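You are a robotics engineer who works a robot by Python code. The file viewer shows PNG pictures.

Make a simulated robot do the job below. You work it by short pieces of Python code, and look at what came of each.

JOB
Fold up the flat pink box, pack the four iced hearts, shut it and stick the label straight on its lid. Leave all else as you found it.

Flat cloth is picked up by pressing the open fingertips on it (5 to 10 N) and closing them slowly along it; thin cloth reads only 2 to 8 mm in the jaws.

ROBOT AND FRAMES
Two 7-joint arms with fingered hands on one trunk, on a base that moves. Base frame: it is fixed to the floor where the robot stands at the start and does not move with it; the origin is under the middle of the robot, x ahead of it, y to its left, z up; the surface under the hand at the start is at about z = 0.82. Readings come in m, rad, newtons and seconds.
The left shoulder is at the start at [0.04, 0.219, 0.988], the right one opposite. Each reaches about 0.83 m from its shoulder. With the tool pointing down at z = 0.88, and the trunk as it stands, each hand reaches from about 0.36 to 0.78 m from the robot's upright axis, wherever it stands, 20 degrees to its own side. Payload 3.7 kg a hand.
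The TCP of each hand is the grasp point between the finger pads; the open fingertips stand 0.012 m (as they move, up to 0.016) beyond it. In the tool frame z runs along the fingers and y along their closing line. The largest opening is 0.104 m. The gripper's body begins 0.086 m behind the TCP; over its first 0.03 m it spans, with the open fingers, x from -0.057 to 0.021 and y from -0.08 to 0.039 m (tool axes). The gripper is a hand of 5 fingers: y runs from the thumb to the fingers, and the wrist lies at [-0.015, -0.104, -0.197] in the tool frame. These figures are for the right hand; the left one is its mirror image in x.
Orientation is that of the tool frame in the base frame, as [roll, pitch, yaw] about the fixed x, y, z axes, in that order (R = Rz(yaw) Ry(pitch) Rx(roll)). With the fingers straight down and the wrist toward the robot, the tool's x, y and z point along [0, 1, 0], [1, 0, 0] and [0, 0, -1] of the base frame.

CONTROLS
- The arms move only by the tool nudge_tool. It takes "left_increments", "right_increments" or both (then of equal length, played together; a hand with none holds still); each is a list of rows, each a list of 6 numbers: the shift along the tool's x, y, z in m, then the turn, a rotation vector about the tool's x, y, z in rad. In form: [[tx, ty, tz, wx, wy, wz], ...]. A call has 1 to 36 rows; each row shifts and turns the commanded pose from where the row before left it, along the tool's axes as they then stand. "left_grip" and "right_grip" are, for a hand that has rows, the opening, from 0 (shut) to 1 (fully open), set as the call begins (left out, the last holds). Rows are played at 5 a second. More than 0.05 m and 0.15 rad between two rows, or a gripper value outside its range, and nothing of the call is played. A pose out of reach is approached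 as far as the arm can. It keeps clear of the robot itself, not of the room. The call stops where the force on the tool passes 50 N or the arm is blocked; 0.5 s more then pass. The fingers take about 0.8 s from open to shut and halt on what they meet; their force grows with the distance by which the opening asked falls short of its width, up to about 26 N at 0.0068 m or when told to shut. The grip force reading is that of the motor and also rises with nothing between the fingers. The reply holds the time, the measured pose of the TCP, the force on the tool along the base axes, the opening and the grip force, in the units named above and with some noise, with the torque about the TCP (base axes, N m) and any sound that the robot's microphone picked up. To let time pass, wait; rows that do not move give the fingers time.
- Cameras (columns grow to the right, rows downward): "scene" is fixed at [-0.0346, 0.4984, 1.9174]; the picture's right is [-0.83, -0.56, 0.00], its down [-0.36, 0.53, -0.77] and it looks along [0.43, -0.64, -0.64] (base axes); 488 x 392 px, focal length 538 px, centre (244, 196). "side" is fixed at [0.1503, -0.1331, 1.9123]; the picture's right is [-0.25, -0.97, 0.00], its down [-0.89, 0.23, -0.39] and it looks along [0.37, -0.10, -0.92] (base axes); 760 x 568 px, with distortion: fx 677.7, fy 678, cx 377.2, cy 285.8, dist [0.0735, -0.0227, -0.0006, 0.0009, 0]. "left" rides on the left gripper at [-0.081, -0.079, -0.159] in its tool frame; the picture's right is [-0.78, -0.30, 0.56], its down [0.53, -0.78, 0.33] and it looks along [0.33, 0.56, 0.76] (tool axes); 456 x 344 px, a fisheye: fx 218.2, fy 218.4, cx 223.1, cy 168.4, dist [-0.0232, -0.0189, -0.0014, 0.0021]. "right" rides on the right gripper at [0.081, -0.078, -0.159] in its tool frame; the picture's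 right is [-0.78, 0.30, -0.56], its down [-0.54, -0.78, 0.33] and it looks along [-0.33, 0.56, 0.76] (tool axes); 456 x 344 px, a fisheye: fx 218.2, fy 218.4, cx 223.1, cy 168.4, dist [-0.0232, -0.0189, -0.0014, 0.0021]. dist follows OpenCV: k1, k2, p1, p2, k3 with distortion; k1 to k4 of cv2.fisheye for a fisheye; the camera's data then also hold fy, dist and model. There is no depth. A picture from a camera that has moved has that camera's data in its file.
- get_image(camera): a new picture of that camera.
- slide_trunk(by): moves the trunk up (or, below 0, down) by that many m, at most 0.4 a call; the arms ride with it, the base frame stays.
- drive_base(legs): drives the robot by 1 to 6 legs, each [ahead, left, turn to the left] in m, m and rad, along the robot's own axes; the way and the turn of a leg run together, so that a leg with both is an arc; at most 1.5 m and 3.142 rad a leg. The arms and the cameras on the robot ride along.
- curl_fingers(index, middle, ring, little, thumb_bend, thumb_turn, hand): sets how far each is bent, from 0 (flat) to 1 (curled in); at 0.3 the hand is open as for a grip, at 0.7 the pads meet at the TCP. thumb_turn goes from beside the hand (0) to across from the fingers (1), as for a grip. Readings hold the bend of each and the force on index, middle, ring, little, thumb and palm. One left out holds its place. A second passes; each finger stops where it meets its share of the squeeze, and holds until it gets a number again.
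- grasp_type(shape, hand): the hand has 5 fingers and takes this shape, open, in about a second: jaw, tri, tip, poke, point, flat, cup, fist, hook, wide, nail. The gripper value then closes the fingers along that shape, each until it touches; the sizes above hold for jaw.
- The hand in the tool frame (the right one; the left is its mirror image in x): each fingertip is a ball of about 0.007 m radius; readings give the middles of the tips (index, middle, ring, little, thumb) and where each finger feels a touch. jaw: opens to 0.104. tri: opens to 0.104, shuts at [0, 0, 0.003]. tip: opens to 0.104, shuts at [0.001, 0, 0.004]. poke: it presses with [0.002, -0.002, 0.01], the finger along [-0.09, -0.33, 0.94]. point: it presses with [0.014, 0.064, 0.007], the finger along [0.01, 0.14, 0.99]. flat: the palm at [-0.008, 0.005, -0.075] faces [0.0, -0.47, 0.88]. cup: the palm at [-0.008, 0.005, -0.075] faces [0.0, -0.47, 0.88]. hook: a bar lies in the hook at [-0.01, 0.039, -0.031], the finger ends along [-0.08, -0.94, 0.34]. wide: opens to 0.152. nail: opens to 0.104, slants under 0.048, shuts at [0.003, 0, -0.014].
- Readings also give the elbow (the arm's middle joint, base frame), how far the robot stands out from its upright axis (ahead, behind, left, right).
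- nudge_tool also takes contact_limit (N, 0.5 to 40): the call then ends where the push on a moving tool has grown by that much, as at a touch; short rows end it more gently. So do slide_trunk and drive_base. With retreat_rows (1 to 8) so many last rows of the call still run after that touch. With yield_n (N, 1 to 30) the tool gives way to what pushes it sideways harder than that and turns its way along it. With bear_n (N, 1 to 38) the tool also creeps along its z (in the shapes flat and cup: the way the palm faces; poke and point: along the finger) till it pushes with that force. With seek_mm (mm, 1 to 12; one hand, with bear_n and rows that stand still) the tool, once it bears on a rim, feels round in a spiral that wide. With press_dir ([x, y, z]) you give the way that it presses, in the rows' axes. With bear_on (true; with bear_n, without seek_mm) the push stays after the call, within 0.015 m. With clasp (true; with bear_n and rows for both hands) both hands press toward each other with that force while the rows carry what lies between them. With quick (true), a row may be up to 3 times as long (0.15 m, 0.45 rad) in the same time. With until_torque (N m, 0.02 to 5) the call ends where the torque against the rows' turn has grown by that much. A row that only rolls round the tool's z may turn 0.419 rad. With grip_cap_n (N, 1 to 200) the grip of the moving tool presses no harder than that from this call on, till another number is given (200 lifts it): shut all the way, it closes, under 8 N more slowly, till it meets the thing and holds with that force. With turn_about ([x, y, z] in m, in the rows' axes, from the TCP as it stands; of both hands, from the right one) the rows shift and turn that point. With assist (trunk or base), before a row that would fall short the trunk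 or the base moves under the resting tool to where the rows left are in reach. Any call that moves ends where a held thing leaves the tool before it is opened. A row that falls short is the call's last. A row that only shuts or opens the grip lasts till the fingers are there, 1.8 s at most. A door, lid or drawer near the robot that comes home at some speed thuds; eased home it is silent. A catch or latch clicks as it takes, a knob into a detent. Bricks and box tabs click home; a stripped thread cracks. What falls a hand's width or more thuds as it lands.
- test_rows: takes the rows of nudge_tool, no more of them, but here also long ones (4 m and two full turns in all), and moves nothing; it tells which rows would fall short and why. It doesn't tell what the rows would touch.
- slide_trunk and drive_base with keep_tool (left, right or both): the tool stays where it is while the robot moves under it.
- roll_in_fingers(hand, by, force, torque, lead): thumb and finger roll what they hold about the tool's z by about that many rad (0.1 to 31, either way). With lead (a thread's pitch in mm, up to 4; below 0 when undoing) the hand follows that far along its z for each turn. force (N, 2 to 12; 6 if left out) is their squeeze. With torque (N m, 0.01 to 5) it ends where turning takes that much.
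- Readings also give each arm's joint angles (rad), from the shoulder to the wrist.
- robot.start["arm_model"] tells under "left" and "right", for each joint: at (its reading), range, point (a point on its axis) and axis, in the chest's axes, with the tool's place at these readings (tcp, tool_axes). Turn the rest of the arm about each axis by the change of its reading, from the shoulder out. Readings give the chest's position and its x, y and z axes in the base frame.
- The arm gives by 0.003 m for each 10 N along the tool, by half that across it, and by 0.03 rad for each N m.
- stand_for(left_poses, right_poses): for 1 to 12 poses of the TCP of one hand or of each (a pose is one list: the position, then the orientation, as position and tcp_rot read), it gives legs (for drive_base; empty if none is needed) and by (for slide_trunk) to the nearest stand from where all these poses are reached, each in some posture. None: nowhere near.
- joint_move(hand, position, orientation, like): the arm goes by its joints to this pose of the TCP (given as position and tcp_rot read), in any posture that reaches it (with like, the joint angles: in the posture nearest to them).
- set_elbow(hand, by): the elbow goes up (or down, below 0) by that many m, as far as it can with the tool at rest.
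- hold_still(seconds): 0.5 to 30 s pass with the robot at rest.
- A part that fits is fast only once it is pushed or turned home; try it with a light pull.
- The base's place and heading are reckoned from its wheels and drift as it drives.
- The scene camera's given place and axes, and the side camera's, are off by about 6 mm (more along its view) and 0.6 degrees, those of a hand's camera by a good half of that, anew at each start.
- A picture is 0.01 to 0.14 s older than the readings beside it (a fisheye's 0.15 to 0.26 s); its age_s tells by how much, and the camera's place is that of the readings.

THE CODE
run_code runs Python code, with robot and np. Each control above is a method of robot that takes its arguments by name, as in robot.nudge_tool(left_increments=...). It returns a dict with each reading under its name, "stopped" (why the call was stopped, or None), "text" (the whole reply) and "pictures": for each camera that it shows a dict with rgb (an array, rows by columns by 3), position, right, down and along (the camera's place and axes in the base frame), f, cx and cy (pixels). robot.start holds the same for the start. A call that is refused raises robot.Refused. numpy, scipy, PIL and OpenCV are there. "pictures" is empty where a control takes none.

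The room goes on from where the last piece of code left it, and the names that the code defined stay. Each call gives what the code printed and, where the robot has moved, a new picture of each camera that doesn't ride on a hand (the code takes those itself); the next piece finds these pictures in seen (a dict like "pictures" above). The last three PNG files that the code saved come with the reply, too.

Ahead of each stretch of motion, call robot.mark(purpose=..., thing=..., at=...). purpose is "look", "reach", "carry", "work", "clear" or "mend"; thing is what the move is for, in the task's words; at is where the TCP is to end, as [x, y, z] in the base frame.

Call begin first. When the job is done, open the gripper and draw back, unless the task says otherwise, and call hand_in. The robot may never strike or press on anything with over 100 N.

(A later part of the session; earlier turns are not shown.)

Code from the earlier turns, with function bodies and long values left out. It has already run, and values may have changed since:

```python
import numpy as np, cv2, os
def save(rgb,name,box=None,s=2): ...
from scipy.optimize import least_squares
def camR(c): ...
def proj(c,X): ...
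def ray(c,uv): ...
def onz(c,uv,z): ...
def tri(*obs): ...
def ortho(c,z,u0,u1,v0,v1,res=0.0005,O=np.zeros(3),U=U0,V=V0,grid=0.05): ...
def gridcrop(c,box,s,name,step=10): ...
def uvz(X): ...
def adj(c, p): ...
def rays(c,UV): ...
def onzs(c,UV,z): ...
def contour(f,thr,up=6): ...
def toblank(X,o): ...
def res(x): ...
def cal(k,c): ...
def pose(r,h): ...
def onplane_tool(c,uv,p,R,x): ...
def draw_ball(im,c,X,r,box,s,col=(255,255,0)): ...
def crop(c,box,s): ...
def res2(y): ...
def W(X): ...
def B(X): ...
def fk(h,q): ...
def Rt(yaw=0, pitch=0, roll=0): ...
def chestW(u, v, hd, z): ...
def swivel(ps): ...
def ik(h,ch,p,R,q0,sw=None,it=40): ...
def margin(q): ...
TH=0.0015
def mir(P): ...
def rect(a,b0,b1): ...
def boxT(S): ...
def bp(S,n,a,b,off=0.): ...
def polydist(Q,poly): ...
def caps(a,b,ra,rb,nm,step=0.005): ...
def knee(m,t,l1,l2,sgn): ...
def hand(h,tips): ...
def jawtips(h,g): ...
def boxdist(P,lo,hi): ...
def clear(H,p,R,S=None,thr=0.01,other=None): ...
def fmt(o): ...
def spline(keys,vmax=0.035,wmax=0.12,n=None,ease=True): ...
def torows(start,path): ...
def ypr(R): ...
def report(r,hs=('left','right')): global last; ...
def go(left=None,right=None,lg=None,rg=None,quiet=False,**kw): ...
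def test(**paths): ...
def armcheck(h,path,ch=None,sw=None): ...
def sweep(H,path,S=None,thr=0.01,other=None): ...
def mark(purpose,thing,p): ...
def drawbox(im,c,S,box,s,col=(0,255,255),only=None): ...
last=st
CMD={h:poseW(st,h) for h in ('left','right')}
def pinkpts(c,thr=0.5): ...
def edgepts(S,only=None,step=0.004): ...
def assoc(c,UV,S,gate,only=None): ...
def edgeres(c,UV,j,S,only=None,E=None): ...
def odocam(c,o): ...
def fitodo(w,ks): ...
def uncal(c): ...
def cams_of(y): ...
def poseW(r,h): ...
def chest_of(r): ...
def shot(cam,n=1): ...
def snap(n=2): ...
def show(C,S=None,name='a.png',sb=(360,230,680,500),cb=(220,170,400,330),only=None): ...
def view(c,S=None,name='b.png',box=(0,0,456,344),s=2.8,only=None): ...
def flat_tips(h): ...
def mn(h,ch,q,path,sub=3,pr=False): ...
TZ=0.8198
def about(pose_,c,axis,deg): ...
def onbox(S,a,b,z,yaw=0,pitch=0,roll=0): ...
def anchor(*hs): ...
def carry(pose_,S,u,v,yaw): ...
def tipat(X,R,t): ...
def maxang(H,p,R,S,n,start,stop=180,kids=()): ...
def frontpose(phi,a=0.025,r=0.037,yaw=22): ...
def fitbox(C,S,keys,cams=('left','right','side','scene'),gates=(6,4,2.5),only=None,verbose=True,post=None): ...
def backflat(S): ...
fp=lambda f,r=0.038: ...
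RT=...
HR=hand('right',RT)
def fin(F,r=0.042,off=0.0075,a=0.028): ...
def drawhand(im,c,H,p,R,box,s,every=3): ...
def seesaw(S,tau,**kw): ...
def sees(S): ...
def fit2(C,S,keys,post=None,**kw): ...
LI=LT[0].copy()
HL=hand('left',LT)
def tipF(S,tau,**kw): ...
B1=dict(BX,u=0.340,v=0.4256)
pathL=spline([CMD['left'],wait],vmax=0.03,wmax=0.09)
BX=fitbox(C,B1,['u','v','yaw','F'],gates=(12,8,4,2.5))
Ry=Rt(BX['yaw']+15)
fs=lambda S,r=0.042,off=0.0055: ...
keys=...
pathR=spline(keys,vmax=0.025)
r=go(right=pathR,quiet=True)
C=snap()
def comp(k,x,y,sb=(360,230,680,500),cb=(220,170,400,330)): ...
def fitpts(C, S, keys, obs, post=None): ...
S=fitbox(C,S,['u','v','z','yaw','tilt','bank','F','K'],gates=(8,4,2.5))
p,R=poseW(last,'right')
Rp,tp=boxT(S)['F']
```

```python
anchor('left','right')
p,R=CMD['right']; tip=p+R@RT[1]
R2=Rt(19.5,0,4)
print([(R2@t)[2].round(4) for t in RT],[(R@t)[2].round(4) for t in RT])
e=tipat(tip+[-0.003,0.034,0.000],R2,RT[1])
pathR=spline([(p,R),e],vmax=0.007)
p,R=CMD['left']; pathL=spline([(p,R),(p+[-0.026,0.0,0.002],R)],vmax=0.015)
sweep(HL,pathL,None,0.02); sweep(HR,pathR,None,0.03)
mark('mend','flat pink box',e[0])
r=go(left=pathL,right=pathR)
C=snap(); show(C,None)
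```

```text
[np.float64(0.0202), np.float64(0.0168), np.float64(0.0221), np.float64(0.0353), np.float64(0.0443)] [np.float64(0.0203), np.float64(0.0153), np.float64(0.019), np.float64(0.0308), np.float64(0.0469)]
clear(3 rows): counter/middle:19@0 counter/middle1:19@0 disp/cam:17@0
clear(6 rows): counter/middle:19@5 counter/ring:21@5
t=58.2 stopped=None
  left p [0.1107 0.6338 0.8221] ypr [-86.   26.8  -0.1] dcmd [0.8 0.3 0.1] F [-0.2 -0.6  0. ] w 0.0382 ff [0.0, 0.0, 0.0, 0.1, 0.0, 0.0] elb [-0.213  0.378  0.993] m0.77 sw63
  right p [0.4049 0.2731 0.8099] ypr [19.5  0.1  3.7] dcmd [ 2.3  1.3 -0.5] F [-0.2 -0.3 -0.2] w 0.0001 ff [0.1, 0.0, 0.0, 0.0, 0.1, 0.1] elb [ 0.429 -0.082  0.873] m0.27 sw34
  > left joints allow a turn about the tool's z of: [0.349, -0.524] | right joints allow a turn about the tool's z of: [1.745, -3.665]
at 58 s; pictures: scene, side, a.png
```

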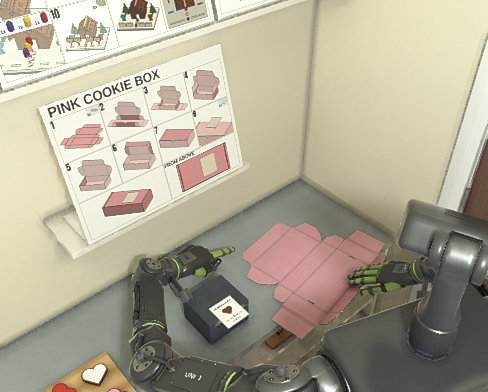

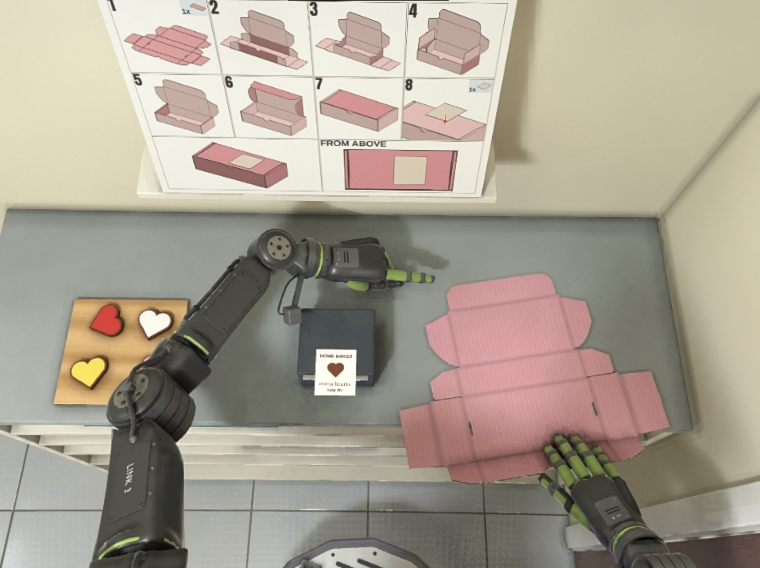

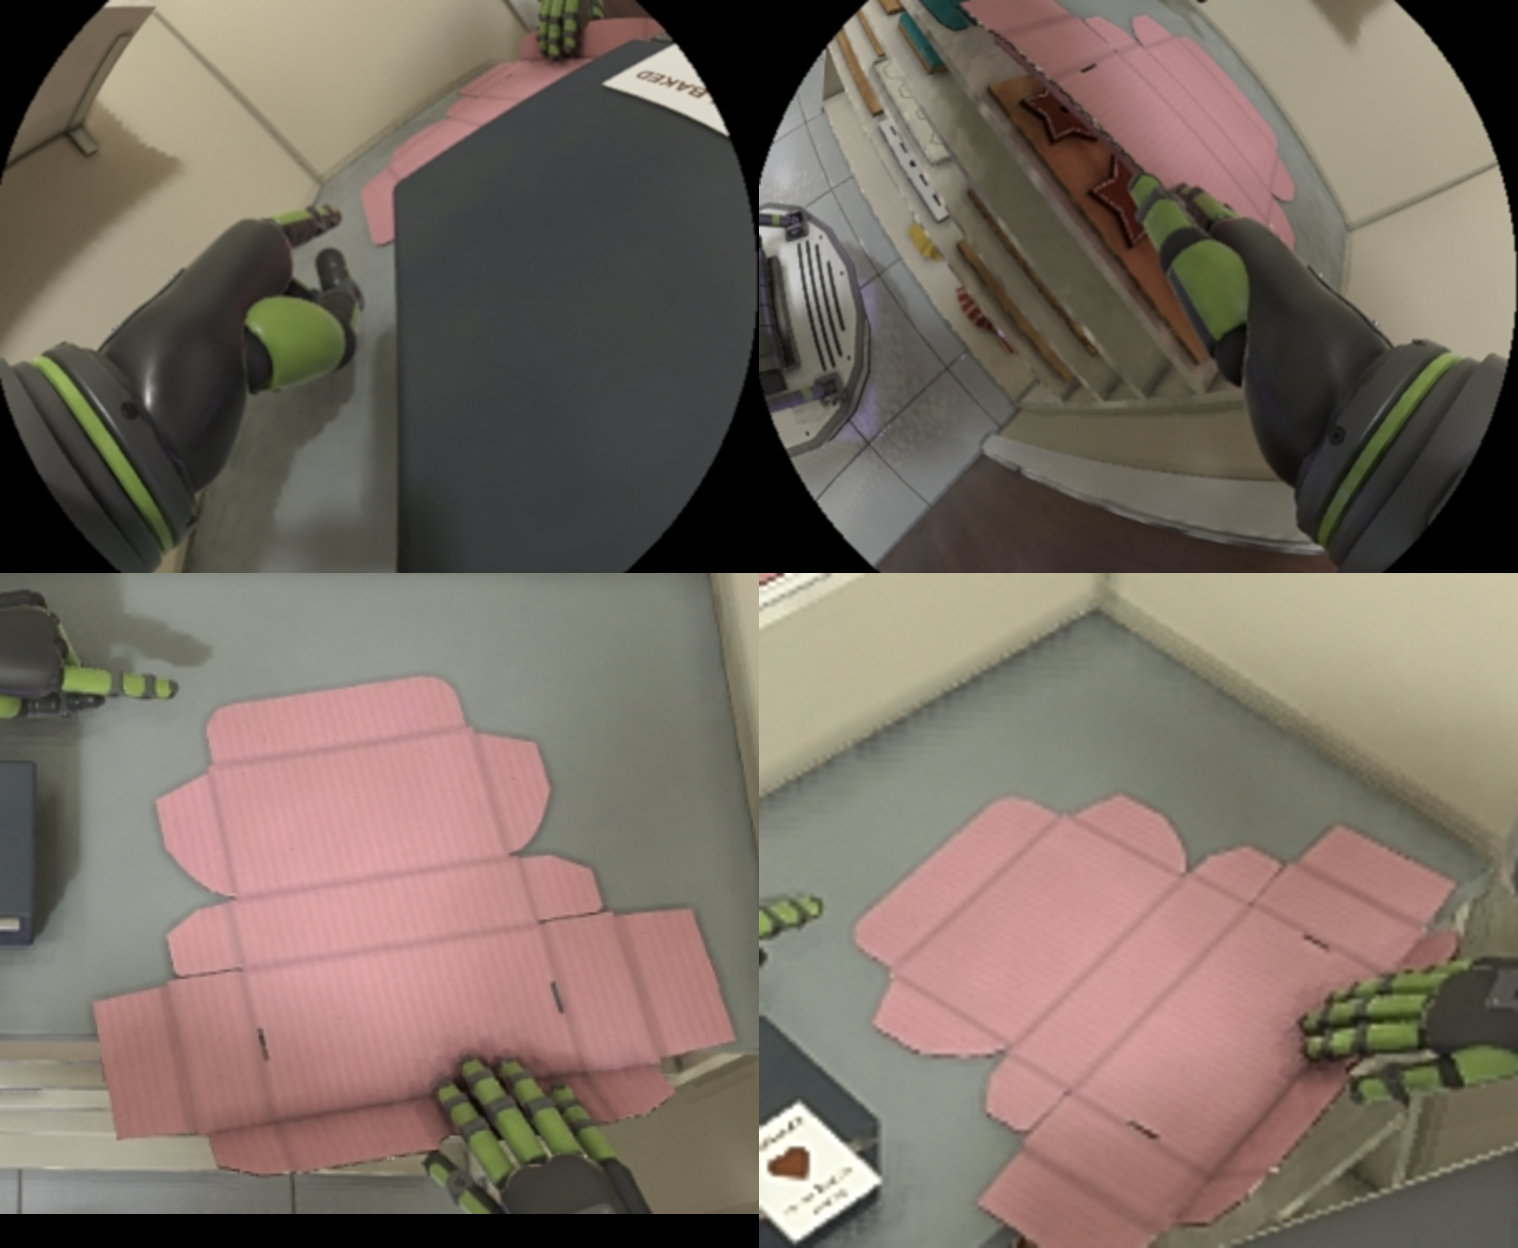

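```python
S=fitpts(C,dict(u=0.343,v=0.41,yaw=9,F=43),['u','v','yaw'],[('side',263,1043,'base',-0.1015,0),('side',558,997,'base',0.1015,0),('scene',1144,1130,'base',-0.1015,0),('scene',1316,943,'base',0.1015,0)])
S=fitbox(C,S,['u','v','z','yaw','tilt','bank','F'],gates=(8,4,2.5)); show(C,S)
BX={k:S[k] for k in('u','v','yaw','F')}
p,R=poseW(last,'right'); Rp,tp=boxT(BX)['base']
for t in last['right_fingertips']: X=p+R@np.array(t); print(X,Rp.T@(X-tp))
print(fmt(clear(HR,p,R,BX,0.01)))
```

```text
pts res [ 0.2 -0.  -0.1  0.1 -0.2  0.2 -0.1 -0.1]
{'u': 0.3436, 'v': 0.4098, 'yaw': 9.9, 'F': 43.7, 'z': 0.821, 'tilt': -0.0, 'bank': -0.1} med 0.17 {'left': (213, 370), 'right': (289, 365), 'side': (778, 3379), 'scene': (339, 1428)}
[0.361  0.3598 0.8337] [ 0.0085 -0.0523  0.0131]
[0.3788 0.3767 0.8308] [ 0.029  -0.0387  0.0102]
[0.4027 0.3747 0.8367] [ 0.0522 -0.0447  0.0161]
[0.4299 0.3591 0.8465] [ 0.0763 -0.0648  0.0259]
[0.3447 0.3126 0.8545] [-0.0156 -0.0959  0.0339]
F/index:-9 F/index1:-8 F/little:1 F/little1:10 F/middle:2 F/middle1:-2 F/ring:4 F/ring1:1 F/thumb:1 base/index:3 base/middle:-1 base/ring:4
at 58 s; pictures: a.png
```

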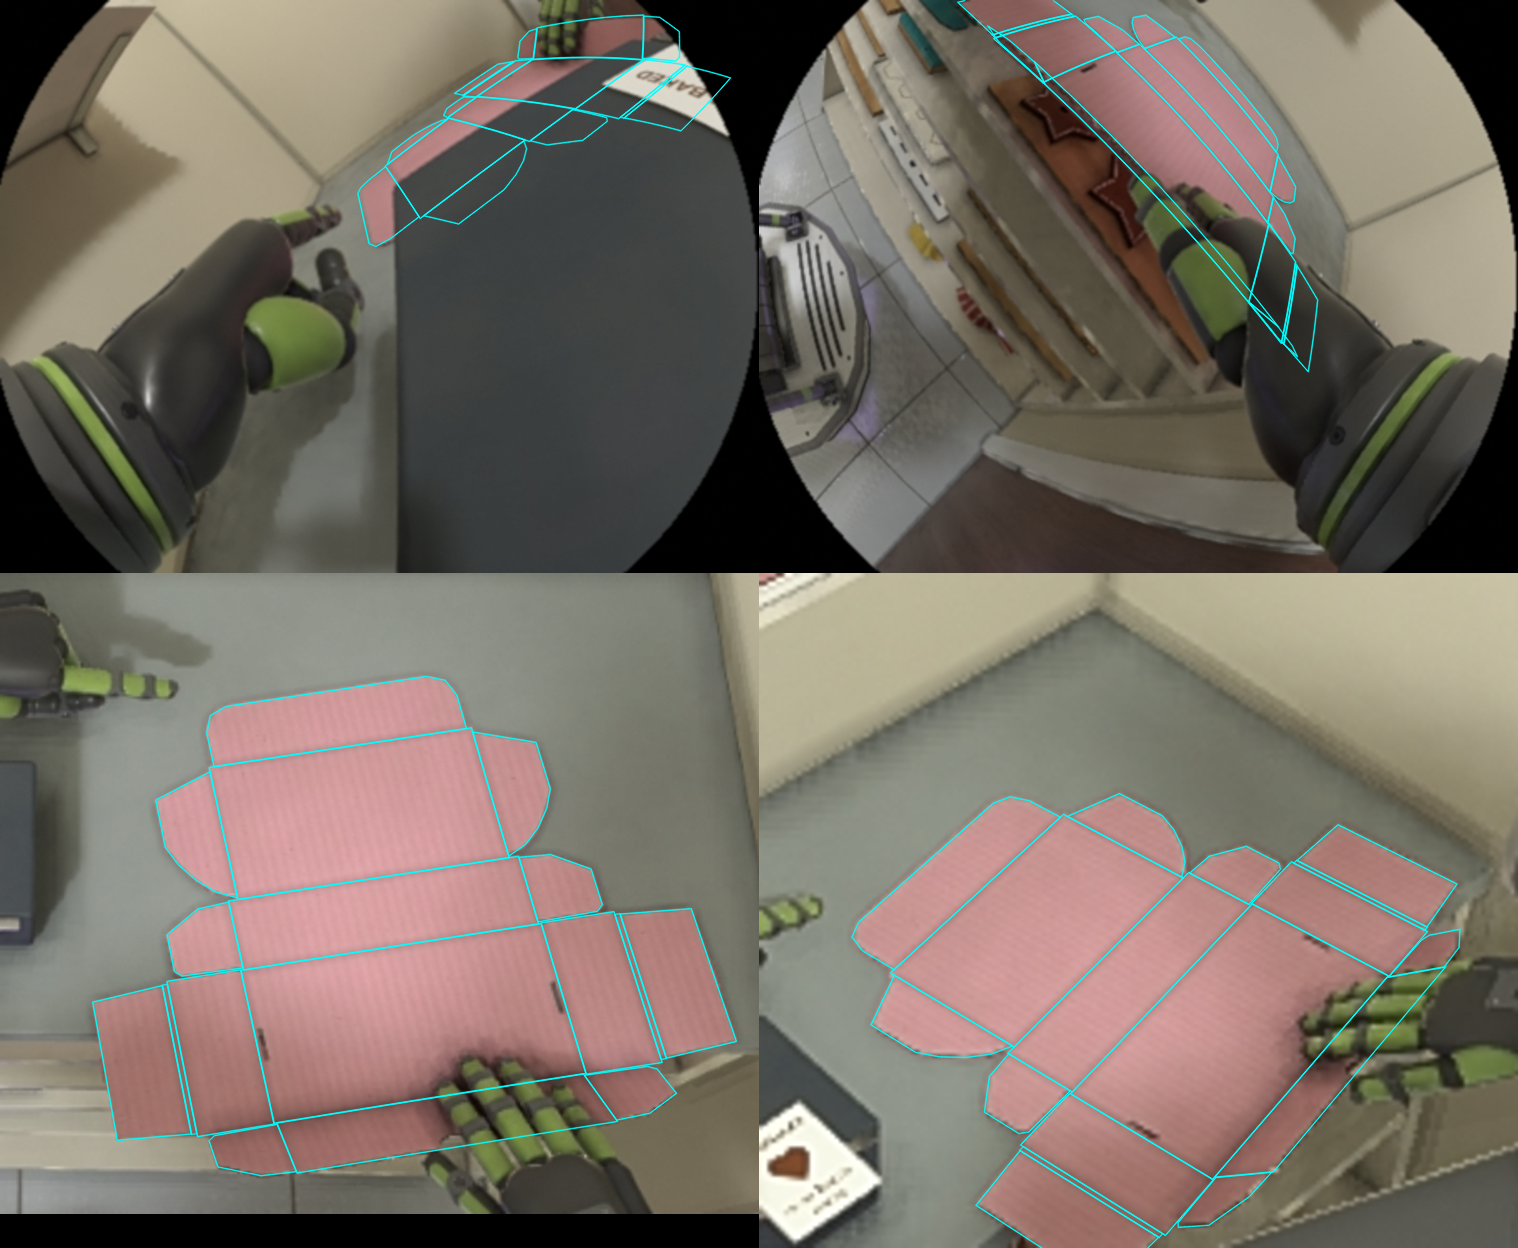

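```python
anchor('left','right')
RT=np.array(last['right_fingertips']); HR=hand('right',RT)
p,R=CMD['right']; tip=p+R@RT[1]
e=tipat(tip+[0,0.0,-0.010],Rt(19.5,-8,2),RT[1])
RL=Rt(-86,14)
wait=tipat(bp(BX,'base',-0.114,0.212,0.025),RL,LI); under=tipat(bp(BX,'base',-0.060,0.207,0.025),RL,LI)
pathL=spline([CMD['left'],wait],vmax=0.015,wmax=0.06)
pathR=spline([(p,R),e],n=len(pathL))
sweep(HL,pathL+spline([wait,under]),None,0.02); sweep(HR,pathR,None,0.03)
for tau in (4,8,12,17): print(tau,fmt(clear(HL,*wait,seesaw(BX,tau),0.015)),'|',fmt(clear(HL,*under,seesaw(BX,tau),0.015)))
```

```text
clear(8 rows): counter/index:19@4 counter/middle:9@4 counter/middle1:9@4 counter/ring:13@4 counter/ring1:13@4 counter/thumb1:20@4 disp/flange:18@4 disp/palm:13@4 disp/thumb:18@4 disp/thumb1:12@4
clear(5 rows): counter/middle:13@3 counter/ring:16@4
4 counter/middle:9 counter/middle1:9 counter/ring:13 counter/ring1:13 disp/palm:13 disp/thumb1:12 | counter/middle:9 counter/middle1:9 counter/ring:13 counter/ring1:13 lid/index:5 tuck/index:3
8 counter/middle:9 counter/middle1:9 counter/ring:13 counter/ring1:13 disp/palm:13 disp/thumb1:12 lid/index:14 tuck/index:13 wL/index:14 | counter/middle:9 counter/middle1:9 counter/ring:13 counter/ring1:13 lid/index:1 lid/index1:9 lid/thumb:13 tuck/index:-7 tuck/index1:4 tuck/thumb:12 wL/index:12 wL/index1:12 wL/thumb:13
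12 counter/middle:9 counter/middle1:9 counter/ring:13 counter/ring1:13 disp/palm:13 disp/thumb1:12 | counter/middle:9 counter/middle1:9 counter/ring:13 counter/ring1:13 lid/index:4 lid/index1:4 lid/thumb:14 tuck/index:-9 tuck/index1:-9 tuck/thumb:14 wL/index:8 wL/index1:8 wL/thumb:14
17 counter/middle:9 counter/middle1:9 counter/ring:13 counter/ring1:13 disp/palm:13 disp/thumb1:12 | counter/middle:9 counter/middle1:9 counter/ring:13 counter/ring1:13 lid/index:13 lid/index1:11 tuck/index:9 tuck/index1:6 wL/index1:14
at 58 s; pictures: none, as the robot has not moved
```

```python
wait=tipat(bp(BX,'base',-0.113,0.220,0.026),RL,LI)
pathL=spline([CMD['left'],wait],vmax=0.015,wmax=0.06); pathR=spline([(p,R),e],n=len(pathL))
mark('mend','flat pink box',e[0])
r=go(left=pathL,right=pathR)
C=snap()
res_=[]
for tau in (8,14,20):
    S=fitbox(C,seesaw(BX,tau),['u','v','z','yaw','tilt','bank','F'],gates=(12,8,4,2.5))
    res_.append(S)
show(C,res_[1])
```

```text
t=59.7 stopped=None
  left p [0.1119 0.6099 0.8136] ypr [-86.1  14.2  -0.2] dcmd [-1.6  0.1  0.5] F [-0.2 -0.4 -0.1] w 0.0382 ff [0.0, 0.0, 0.0, 0.0, 0.0, 0.1] elb [-0.224  0.379  1.017] m0.98 sw71
  right p [0.4035 0.2701 0.8154] ypr [19.5 -7.7  1.9] dcmd [-1. -1.  0.] F [-0.2  0.   1.1] w 0.0001 ff [0.0, 1.0, 0.0, 0.0, 0.0, 0.1] elb [ 0.444 -0.047  0.877] m0.30 sw34
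  > right_touch: [-, [-0.011, 0.1097, -0.0151], -, -, -] | left joints allow a turn about the tool's z of: [0.698, -0.349] | right joints allow a turn about the tool's z of: [1.745, -3.491]
{'u': 0.3437, 'v': 0.4095, 'yaw': 10.3, 'F': 52.7, 'z': 0.8247, 'tilt': 18.1, 'bank': -3.8} med 0.3 {'left': (324, 363), 'right': (348, 521), 'side': (739, 3306), 'scene': (336, 1411)}
{'u': 0.3437, 'v': 0.4095, 'yaw': 10.3, 'F': 52.7, 'z': 0.8247, 'tilt': 18.1, 'bank': -3.8} med 0.3 {'left': (324, 363), 'right': (348, 521), 'side': (739, 3306), 'scene': (336, 1411)}
{'u': 0.3437, 'v': 0.4095, 'yaw': 10.3, 'F': 52.7, 'z': 0.8247, 'tilt': 18.1, 'bank': -3.8} med 0.3 {'left': (324, 363), 'right': (348, 521), 'side': (739, 3306), 'scene': (336, 1411)}
at 60 s; pictures: scene, side, a.png
```

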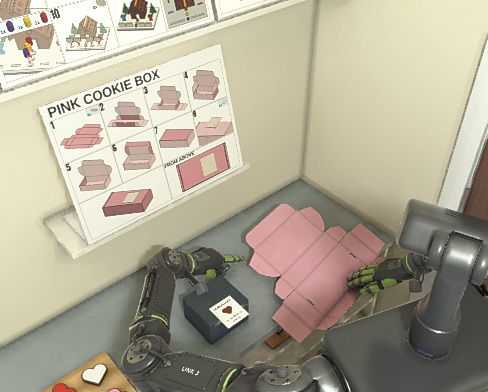

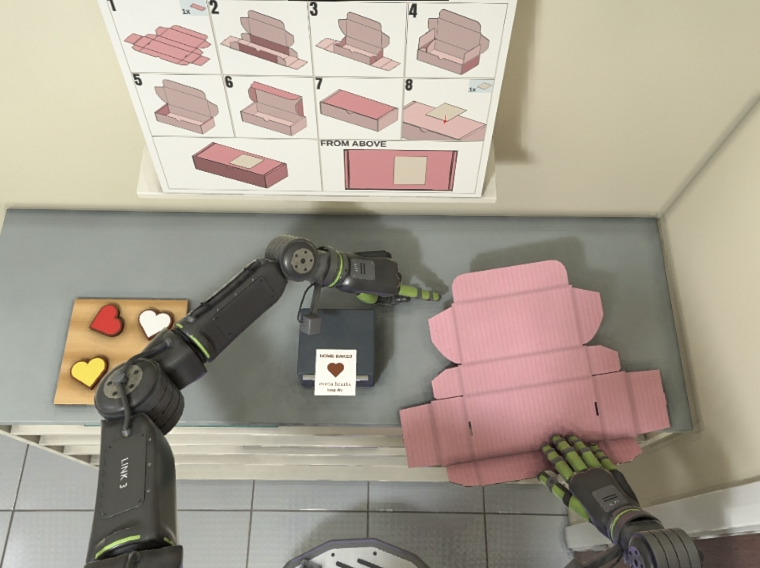

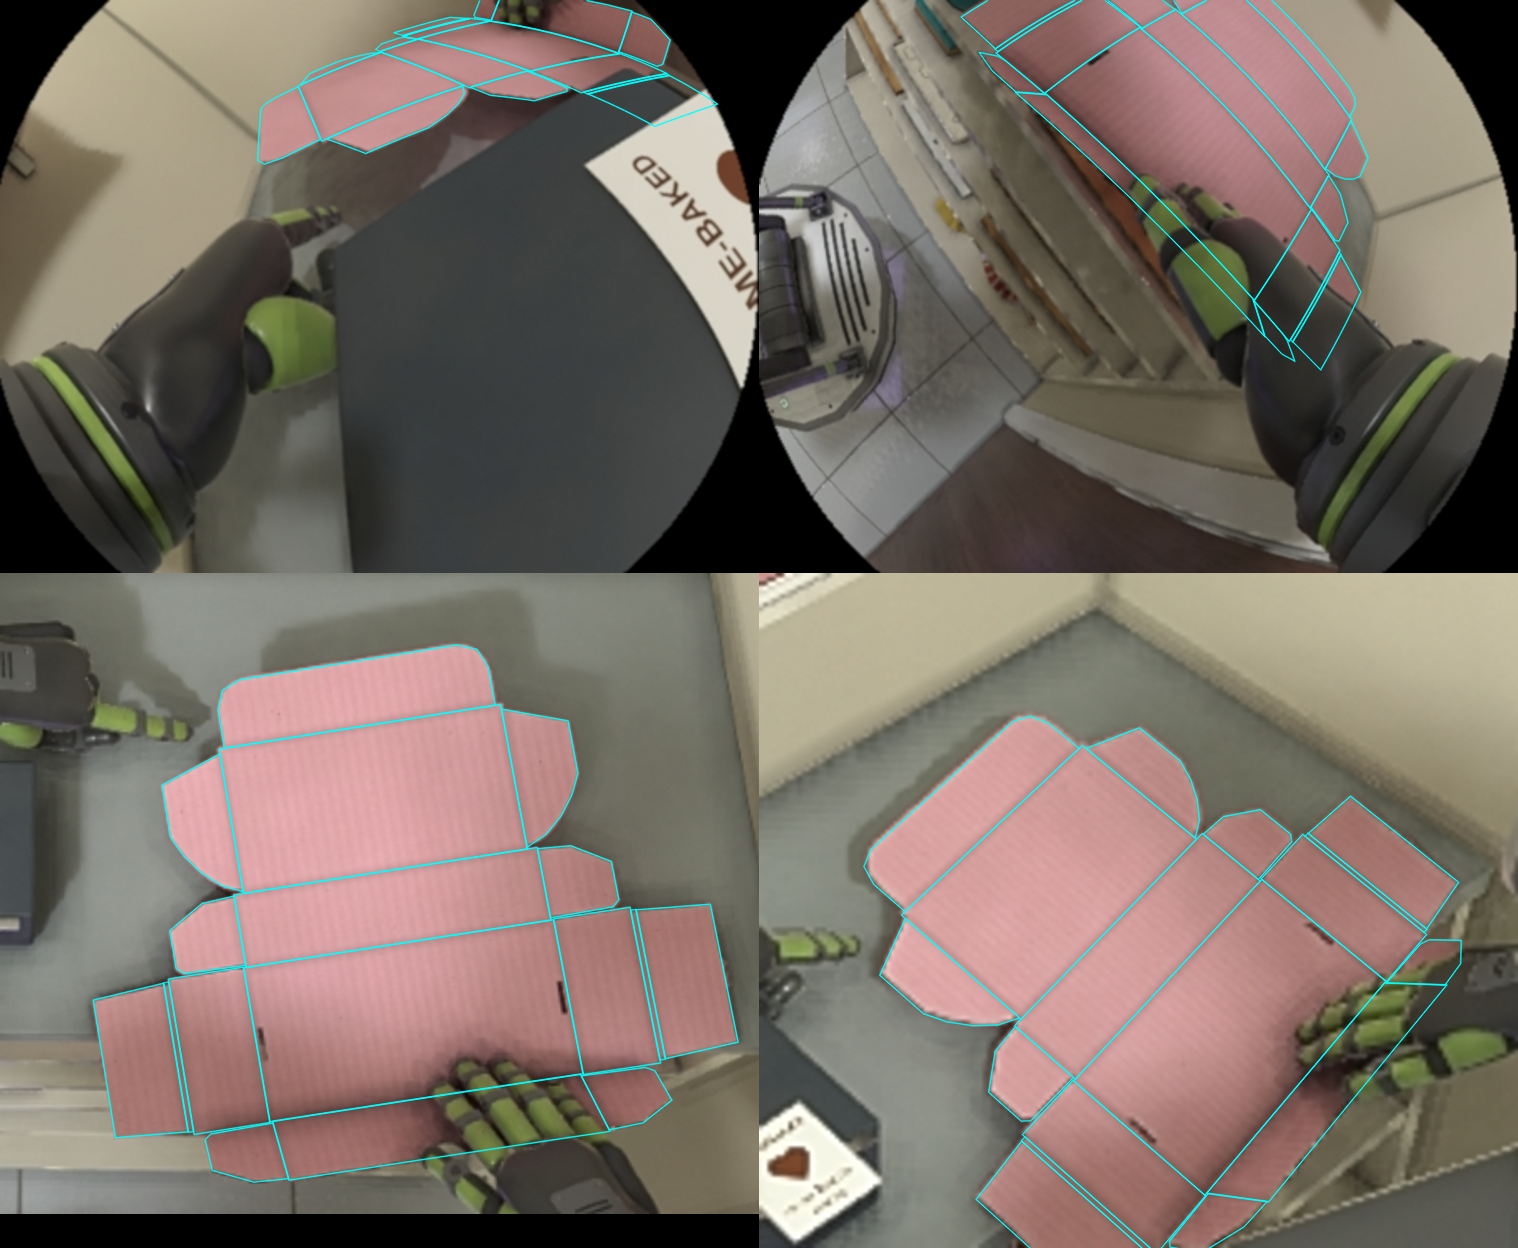

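```python
anchor('left')
X=bp(seesaw(BX,12),'tuck',-0.060,0.214); X[2]=TZ+0.026
under=tipat(X,RL,LI); pathL=spline([CMD['left'],under],vmax=0.02); sweep(HL,pathL,S,0.012)
mark('reach','lid of the pink box',under[0])
r=go(left=pathL,quiet=True)
p,R=CMD['right']; tip=p+R@RT[1]; print(tip)
keys=[(p,R),tipat(tip+[0,0.010,0.0035],Rt(19.5,-5,2),RT[1]),tipat(tip+[-0.001,0.020,0.0035],Rt(19.5,-2,1),RT[1]),tipat(tip+[-0.002,0.032,-0.001],Rt(19.5,-2,1),RT[1])]
pathR=spline(keys,vmax=0.006); pathL=spline([CMD['left'],(under[0]+[-0.001,0.010,0],under[1])],n=len(pathR))
mark('work','flat pink box',pathR[-1][0])
r=go(left=pathL,right=pathR)
C=snap(); S=fitbox(C,dict(BX,v=0.42,K=10,lid=6,F=45),['u','v','yaw','F','K','lid','tuck'],gates=(14,8,4,2.5)); show(C,S)
```

```text
clear(4 rows): counter/middle:9@3 counter/middle1:9@3 tuck/index1:11@3
t=61.0 stopped=None
  left p [0.166  0.6057 0.811 ] ypr [-85.9  13.9   0.3] dcmd [-0.8 -2.6 -1.3] F [ 0.8 -0.1  0.4] w 0.0382 ff [0.1, 0.0, 0.1, 0.0, 0.0, 0.1] elb [-0.183  0.393  1.019] m0.90 sw70
  > right_touch: [-, [-0.011, 0.1078, -0.0142], -, -, -] | left joints allow a turn about the tool's z of: [0.524, -0.349]
[0.3788 0.3767 0.8208]
t=62.9 stopped=None
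  left p [0.1689 0.6166 0.8134] ypr [-85.6  14.    0.6] dcmd [ 3.  -1.6  1.1] F [-1.   0.3 -0.7] w 0.0413 ff [1.7, 0.0, 0.0, 0.0, 0.1, 0.0] elb [-0.171  0.396  1.02 ] m0.86 sw69
  right p [0.4009 0.3023 0.8066] ypr [19.5 -0.4  1.5] dcmd [-1.4 -1.8  3.3] F [ 0.6 -4.3  8.2] w 0.0001 ff [0.0, 8.2, 0.0, 0.1, 0.3, 0.0] elb [ 0.429 -0.044  0.868] m0.38 sw31
  > left_touch: [[-0.0173, 0.0677, -0.0502], -, -, -, -] | right_touch: [-, [-0.0112, 0.1086, -0.0165], -, -, -] | left joints allow a turn about the tool's z of: [0.349, -0.349] | right joints allow a turn about the tool's z of: [1.92, -3.491]
{'u': 0.3429, 'v': 0.4308, 'yaw': 7.3, 'F': 31.5, 'K': 30.1, 'lid': -9.3, 'tuck': -0.9} med 0.41 {'left': (177, 265), 'right': (321, 437), 'side': (581, 3323), 'scene': (265, 1419)}
at 63 s; pictures: scene, side, a.png
```

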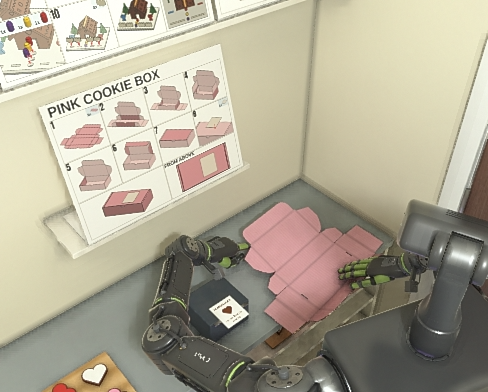

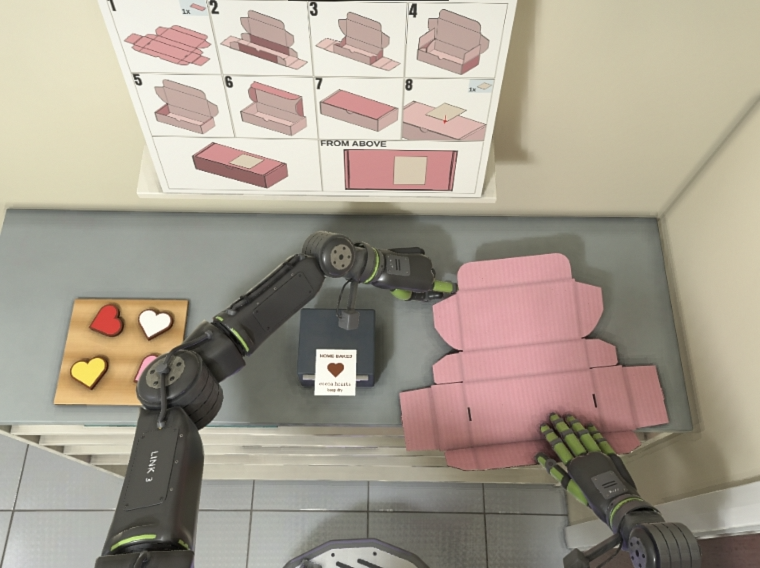

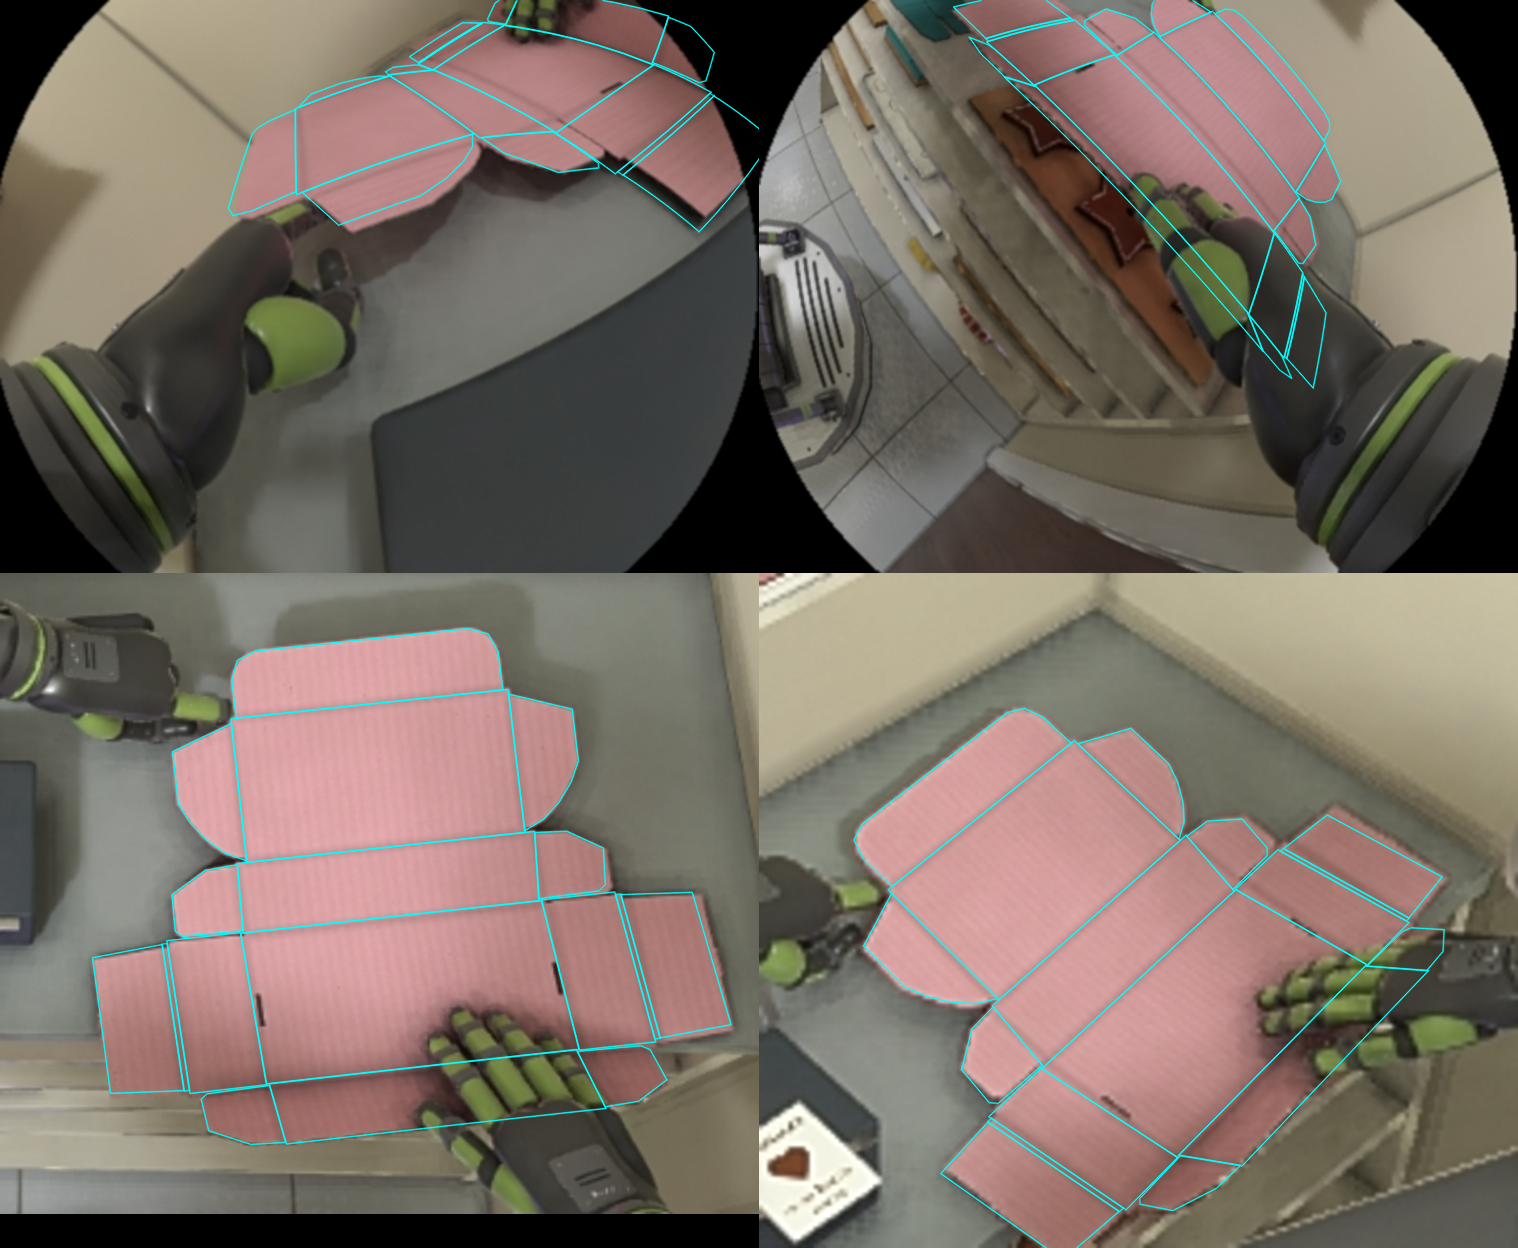

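```python
def sees(S):
    T=seesaw(dict(u=S['u'],v=S['v'],yaw=S['yaw']),S['tau']); return dict(S,**T)
S=fitbox(C,dict(seesaw(dict(u=0.3429,v=0.4308,yaw=7.3),7),F=40,K=12,lid=2),['u','v','z','yaw','tilt','bank','F','K','lid','tuck'],gates=(8,4,2.5)); show(C,S)
for h,n in (('right','base'),('left','tuck')):
    p,R=poseW(last,h); Rp,tp=boxT(S)[n]
    for t in last[h+'_fingertips']: X=p+R@np.array(t); print(h,X,Rp.T@(X-tp))
anchor('left','right')
d=np.array([-0.003,0.03,0])
p,R=CMD['left']; tip=p+R@LI; pathL=spline([(p,R),tipat(tip+d+[0,0.001,0.002],Rt(-85,10),LI)],vmax=0.008)
p,R=CMD['right']; pathR=spline([(p,R),(p+d*0.3+[0,0,-0.003],R),(p+d+[0,0,-0.004],R)],n=len(pathL))
sweep(HL,pathL,None,0.025); test(left=pathL,right=pathR)
```

```text
{'u': 0.343, 'v': 0.427, 'yaw': 7.1, 'z': 0.8254, 'tilt': 6.3, 'bank': -0.9, 'F': 43.6, 'K': 8.9, 'lid': 4.8, 'tuck': 2.7} med 0.2 {'left': (240, 265), 'right': (332, 437), 'side': (707, 3323), 'scene': (291, 1419)}
right [0.3577 0.3894 0.8301] [ 0.01   -0.0383  0.0088]
right [0.3747 0.4079 0.8273] [ 0.0291 -0.0226  0.0039]
right [0.3994 0.4045 0.8313] [ 0.0533 -0.0285  0.0083]
right [0.427  0.389  0.8405] [ 0.079  -0.0461  0.0191]
right [0.3416 0.3421 0.8523] [-0.0114 -0.0806  0.0362]
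left [0.2529 0.6136 0.8538] [-0.0663  0.195  -0.0229]
left [0.1476 0.6255 0.8673] [-0.1691  0.2236 -0.0185]
left [0.1418 0.6406 0.8719] [-0.1729  0.2398 -0.0202]
left [0.1413 0.6506 0.8756] [-0.1721  0.2505 -0.0207]
left [0.1969 0.6083 0.8552] [-0.1224  0.1973 -0.0214]
clear(5 rows): counter/index:21@0 counter/little:24@0 counter/little1:24@0 counter/middle:11@0 counter/middle1:11@0 counter/ring:15@0 counter/ring1:15@0 counter/thumb:24@0 counter/thumb1:22@0
test: every row is in reach
left fingertips at the last pose, as now bent (base frame): [[0.563, -0.4, 0.852], [0.6, -0.303, 0.875], [0.615, -0.301, 0.88], [0.626, -0.302, 0.884], [0.571, -0.346, 0.86]]
right fingertips at the last pose, as now bent (base frame): [[0.32, -0.449, 0.821], [0.334, -0.47, 0.817], [0.325, -0.493, 0.821], [0.304, -0.516, 0.831], [0.28, -0.422, 0.844]]
at 63 s; pictures: scene, side, a.png
```

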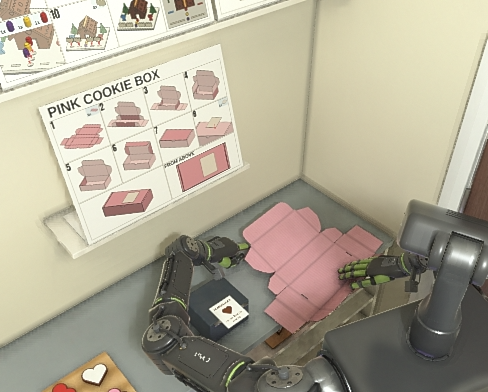

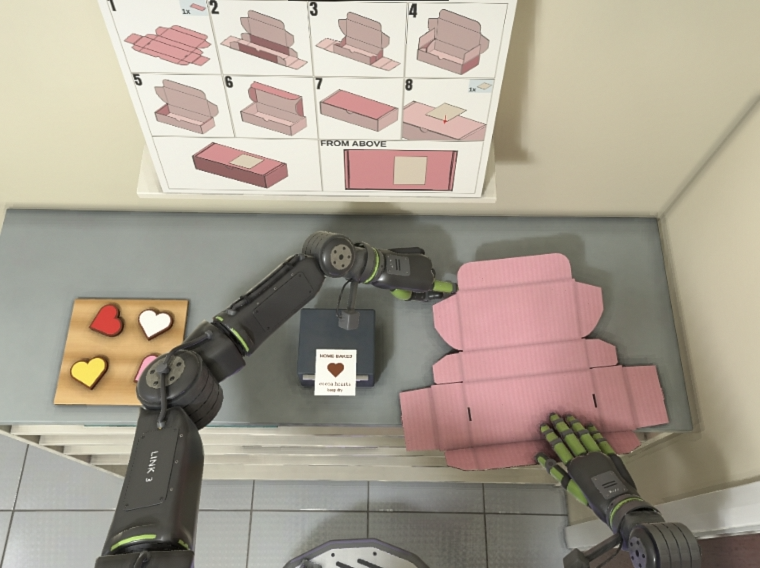

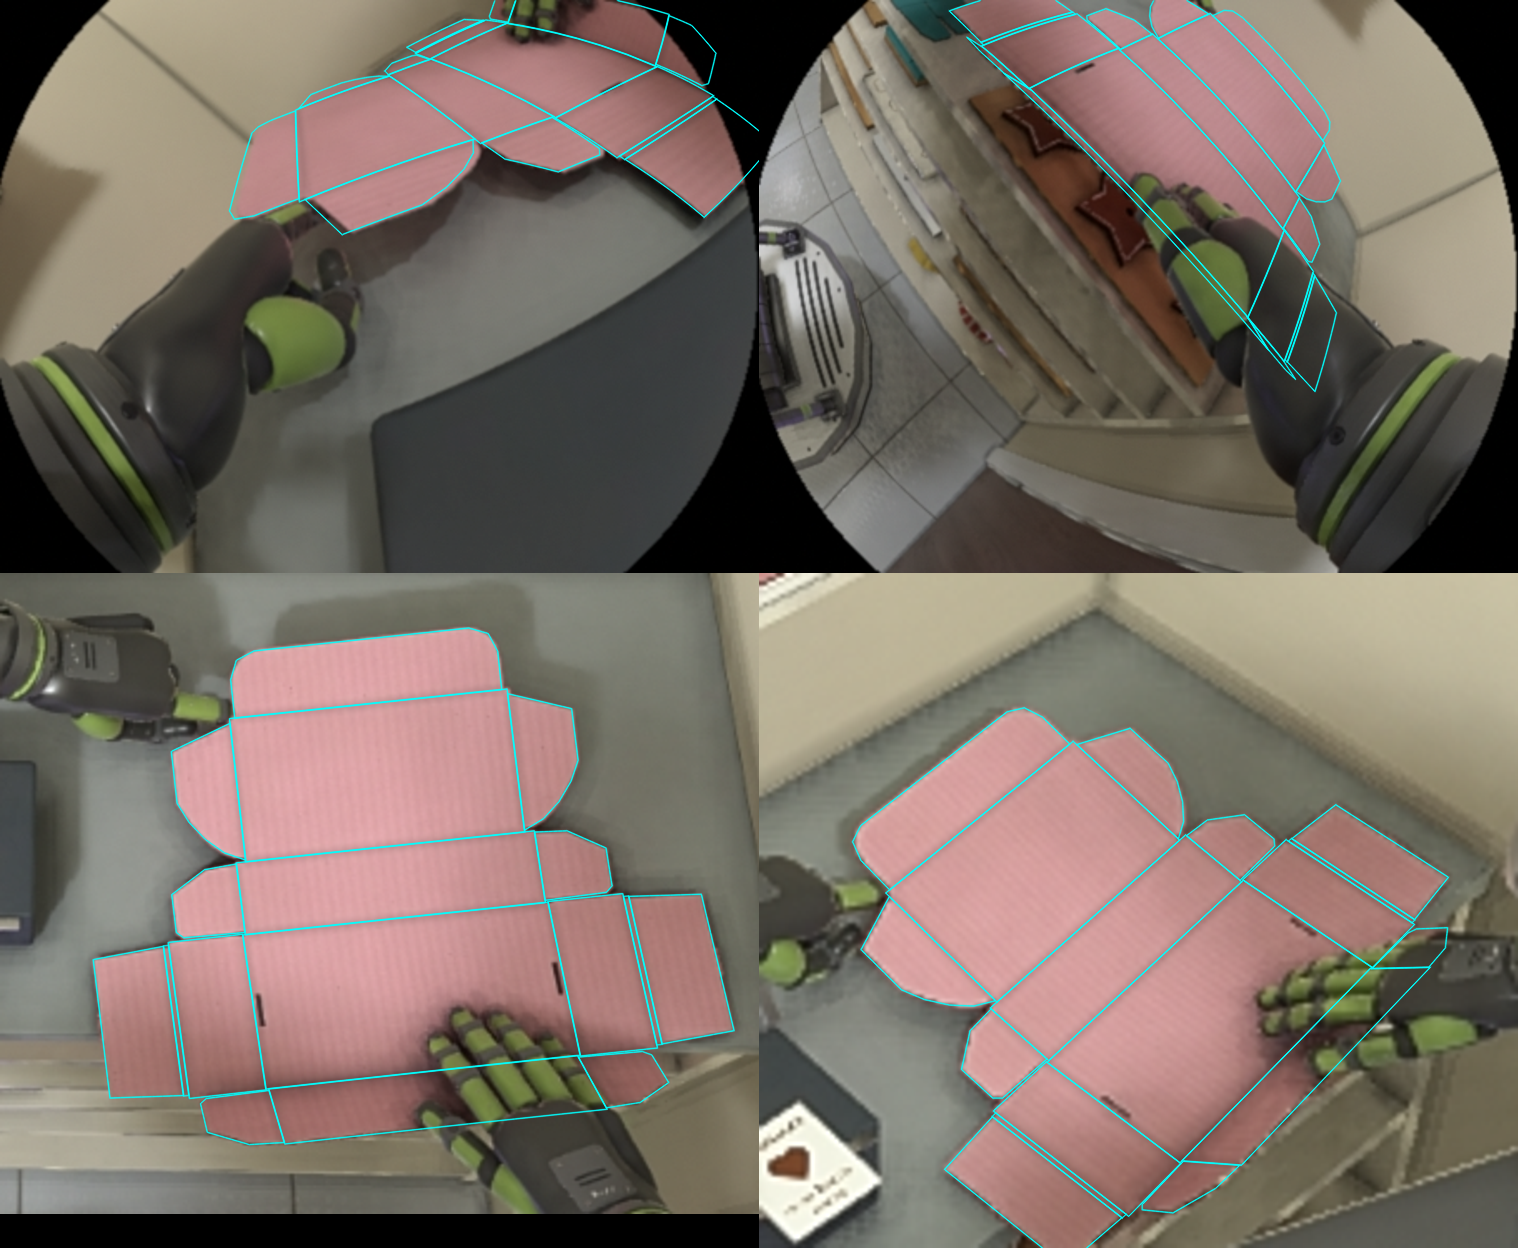

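```python
p,R=CMD['left']; tip=p+R@LI; pathL=spline([(p,R),tipat(tip+d+[-0.001,0.002,0.002],Rt(-85,10),LI)],vmax=0.008)
mark('work','flat pink box',pathR[-1][0])
r=go(left=pathL,right=pathR)
C=snap(); S=fitbox(C,dict(u=0.342,v=0.447,yaw=7,F=43,K=14,lid=5,tuck=2),['u','v','z','yaw','tilt','bank','F','K','lid','tuck'],gates=(14,8,4,2.5)); show(C,S)
def tipsin(h,S,n,idx=range(5)):
    p,R=poseW(last,h); Rp,tp=boxT(S)[n]
    for i in idx: X=p+R@np.array(last[h+'_fingertips'][i]); print(h,i,X,'in',n,Rp.T@(X-tp))
tipsin('right',S,'base',[1,4]); tipsin('left',S,'lid',[0,4]); print(last['left_fingertips'])
```

```text
t=64.8 stopped=None
  left p [0.1616 0.6493 0.8198] ypr [-85.4  10.4  -0.4] dcmd [-1.1  1.3 -1.3] F [-0.3  0.7 -0.2] w 0.036 ff [0.9, 0.0, 0.0, 0.0, 0.0, 0.0] elb [-0.139  0.403  1.033] m0.68 sw68
  right p [0.3977 0.3348 0.8046] ypr [19.5  0.4  1.6] dcmd [-0.1  1.9  4.5] F [ 1.4 -3.7 11.6] w 0.0001 ff [0.0, 10.7, 0.0, 0.1, 0.5, 0.0] elb [ 0.427 -0.018  0.867] m0.47 sw29
  > left_touch: [[-0.0161, 0.0749, -0.0371], -, -, -, -] | right_touch: [-, [-0.0112, 0.1067, -0.016], -, -, [0.0423, 0.0515, -0.0409]] | left joints allow a turn about the tool's z of: [0.175, -0.524] | right joints allow a turn about the tool's z of: [1.92, -3.316]
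{'u': 0.3421, 'v': 0.4568, 'yaw': 4.9, 'F': 33.5, 'K': 13.3, 'lid': 9.9, 'tuck': 1.5, 'z': 0.8212, 'tilt': -0.3, 'bank': -0.1} med 0.26 {'left': (335, 350), 'right': (354, 432), 'side': (730, 3377), 'scene': (293, 1328)}
right 1 [0.3718 0.4396 0.826 ] in base [ 0.0282 -0.0197  0.0047]
right 4 [0.3393 0.3742 0.8512] in base [-0.0098 -0.0822  0.0296]
left 0 [0.2413 0.6431 0.8454] in lid [-0.0845  0.1933 -0.0244]
left 4 [0.1923 0.6405 0.8597] in lid [-0.1335  0.2004 -0.0118]
[[-0.0123, 0.0822, -0.011], [0.01, -0.0069, -0.0574], [0.0254, -0.0102, -0.0631], [0.0354, -0.009, -0.0667], [-0.0109, 0.0366, -0.0339]]
at 65 s; pictures: scene, side, a.png
```

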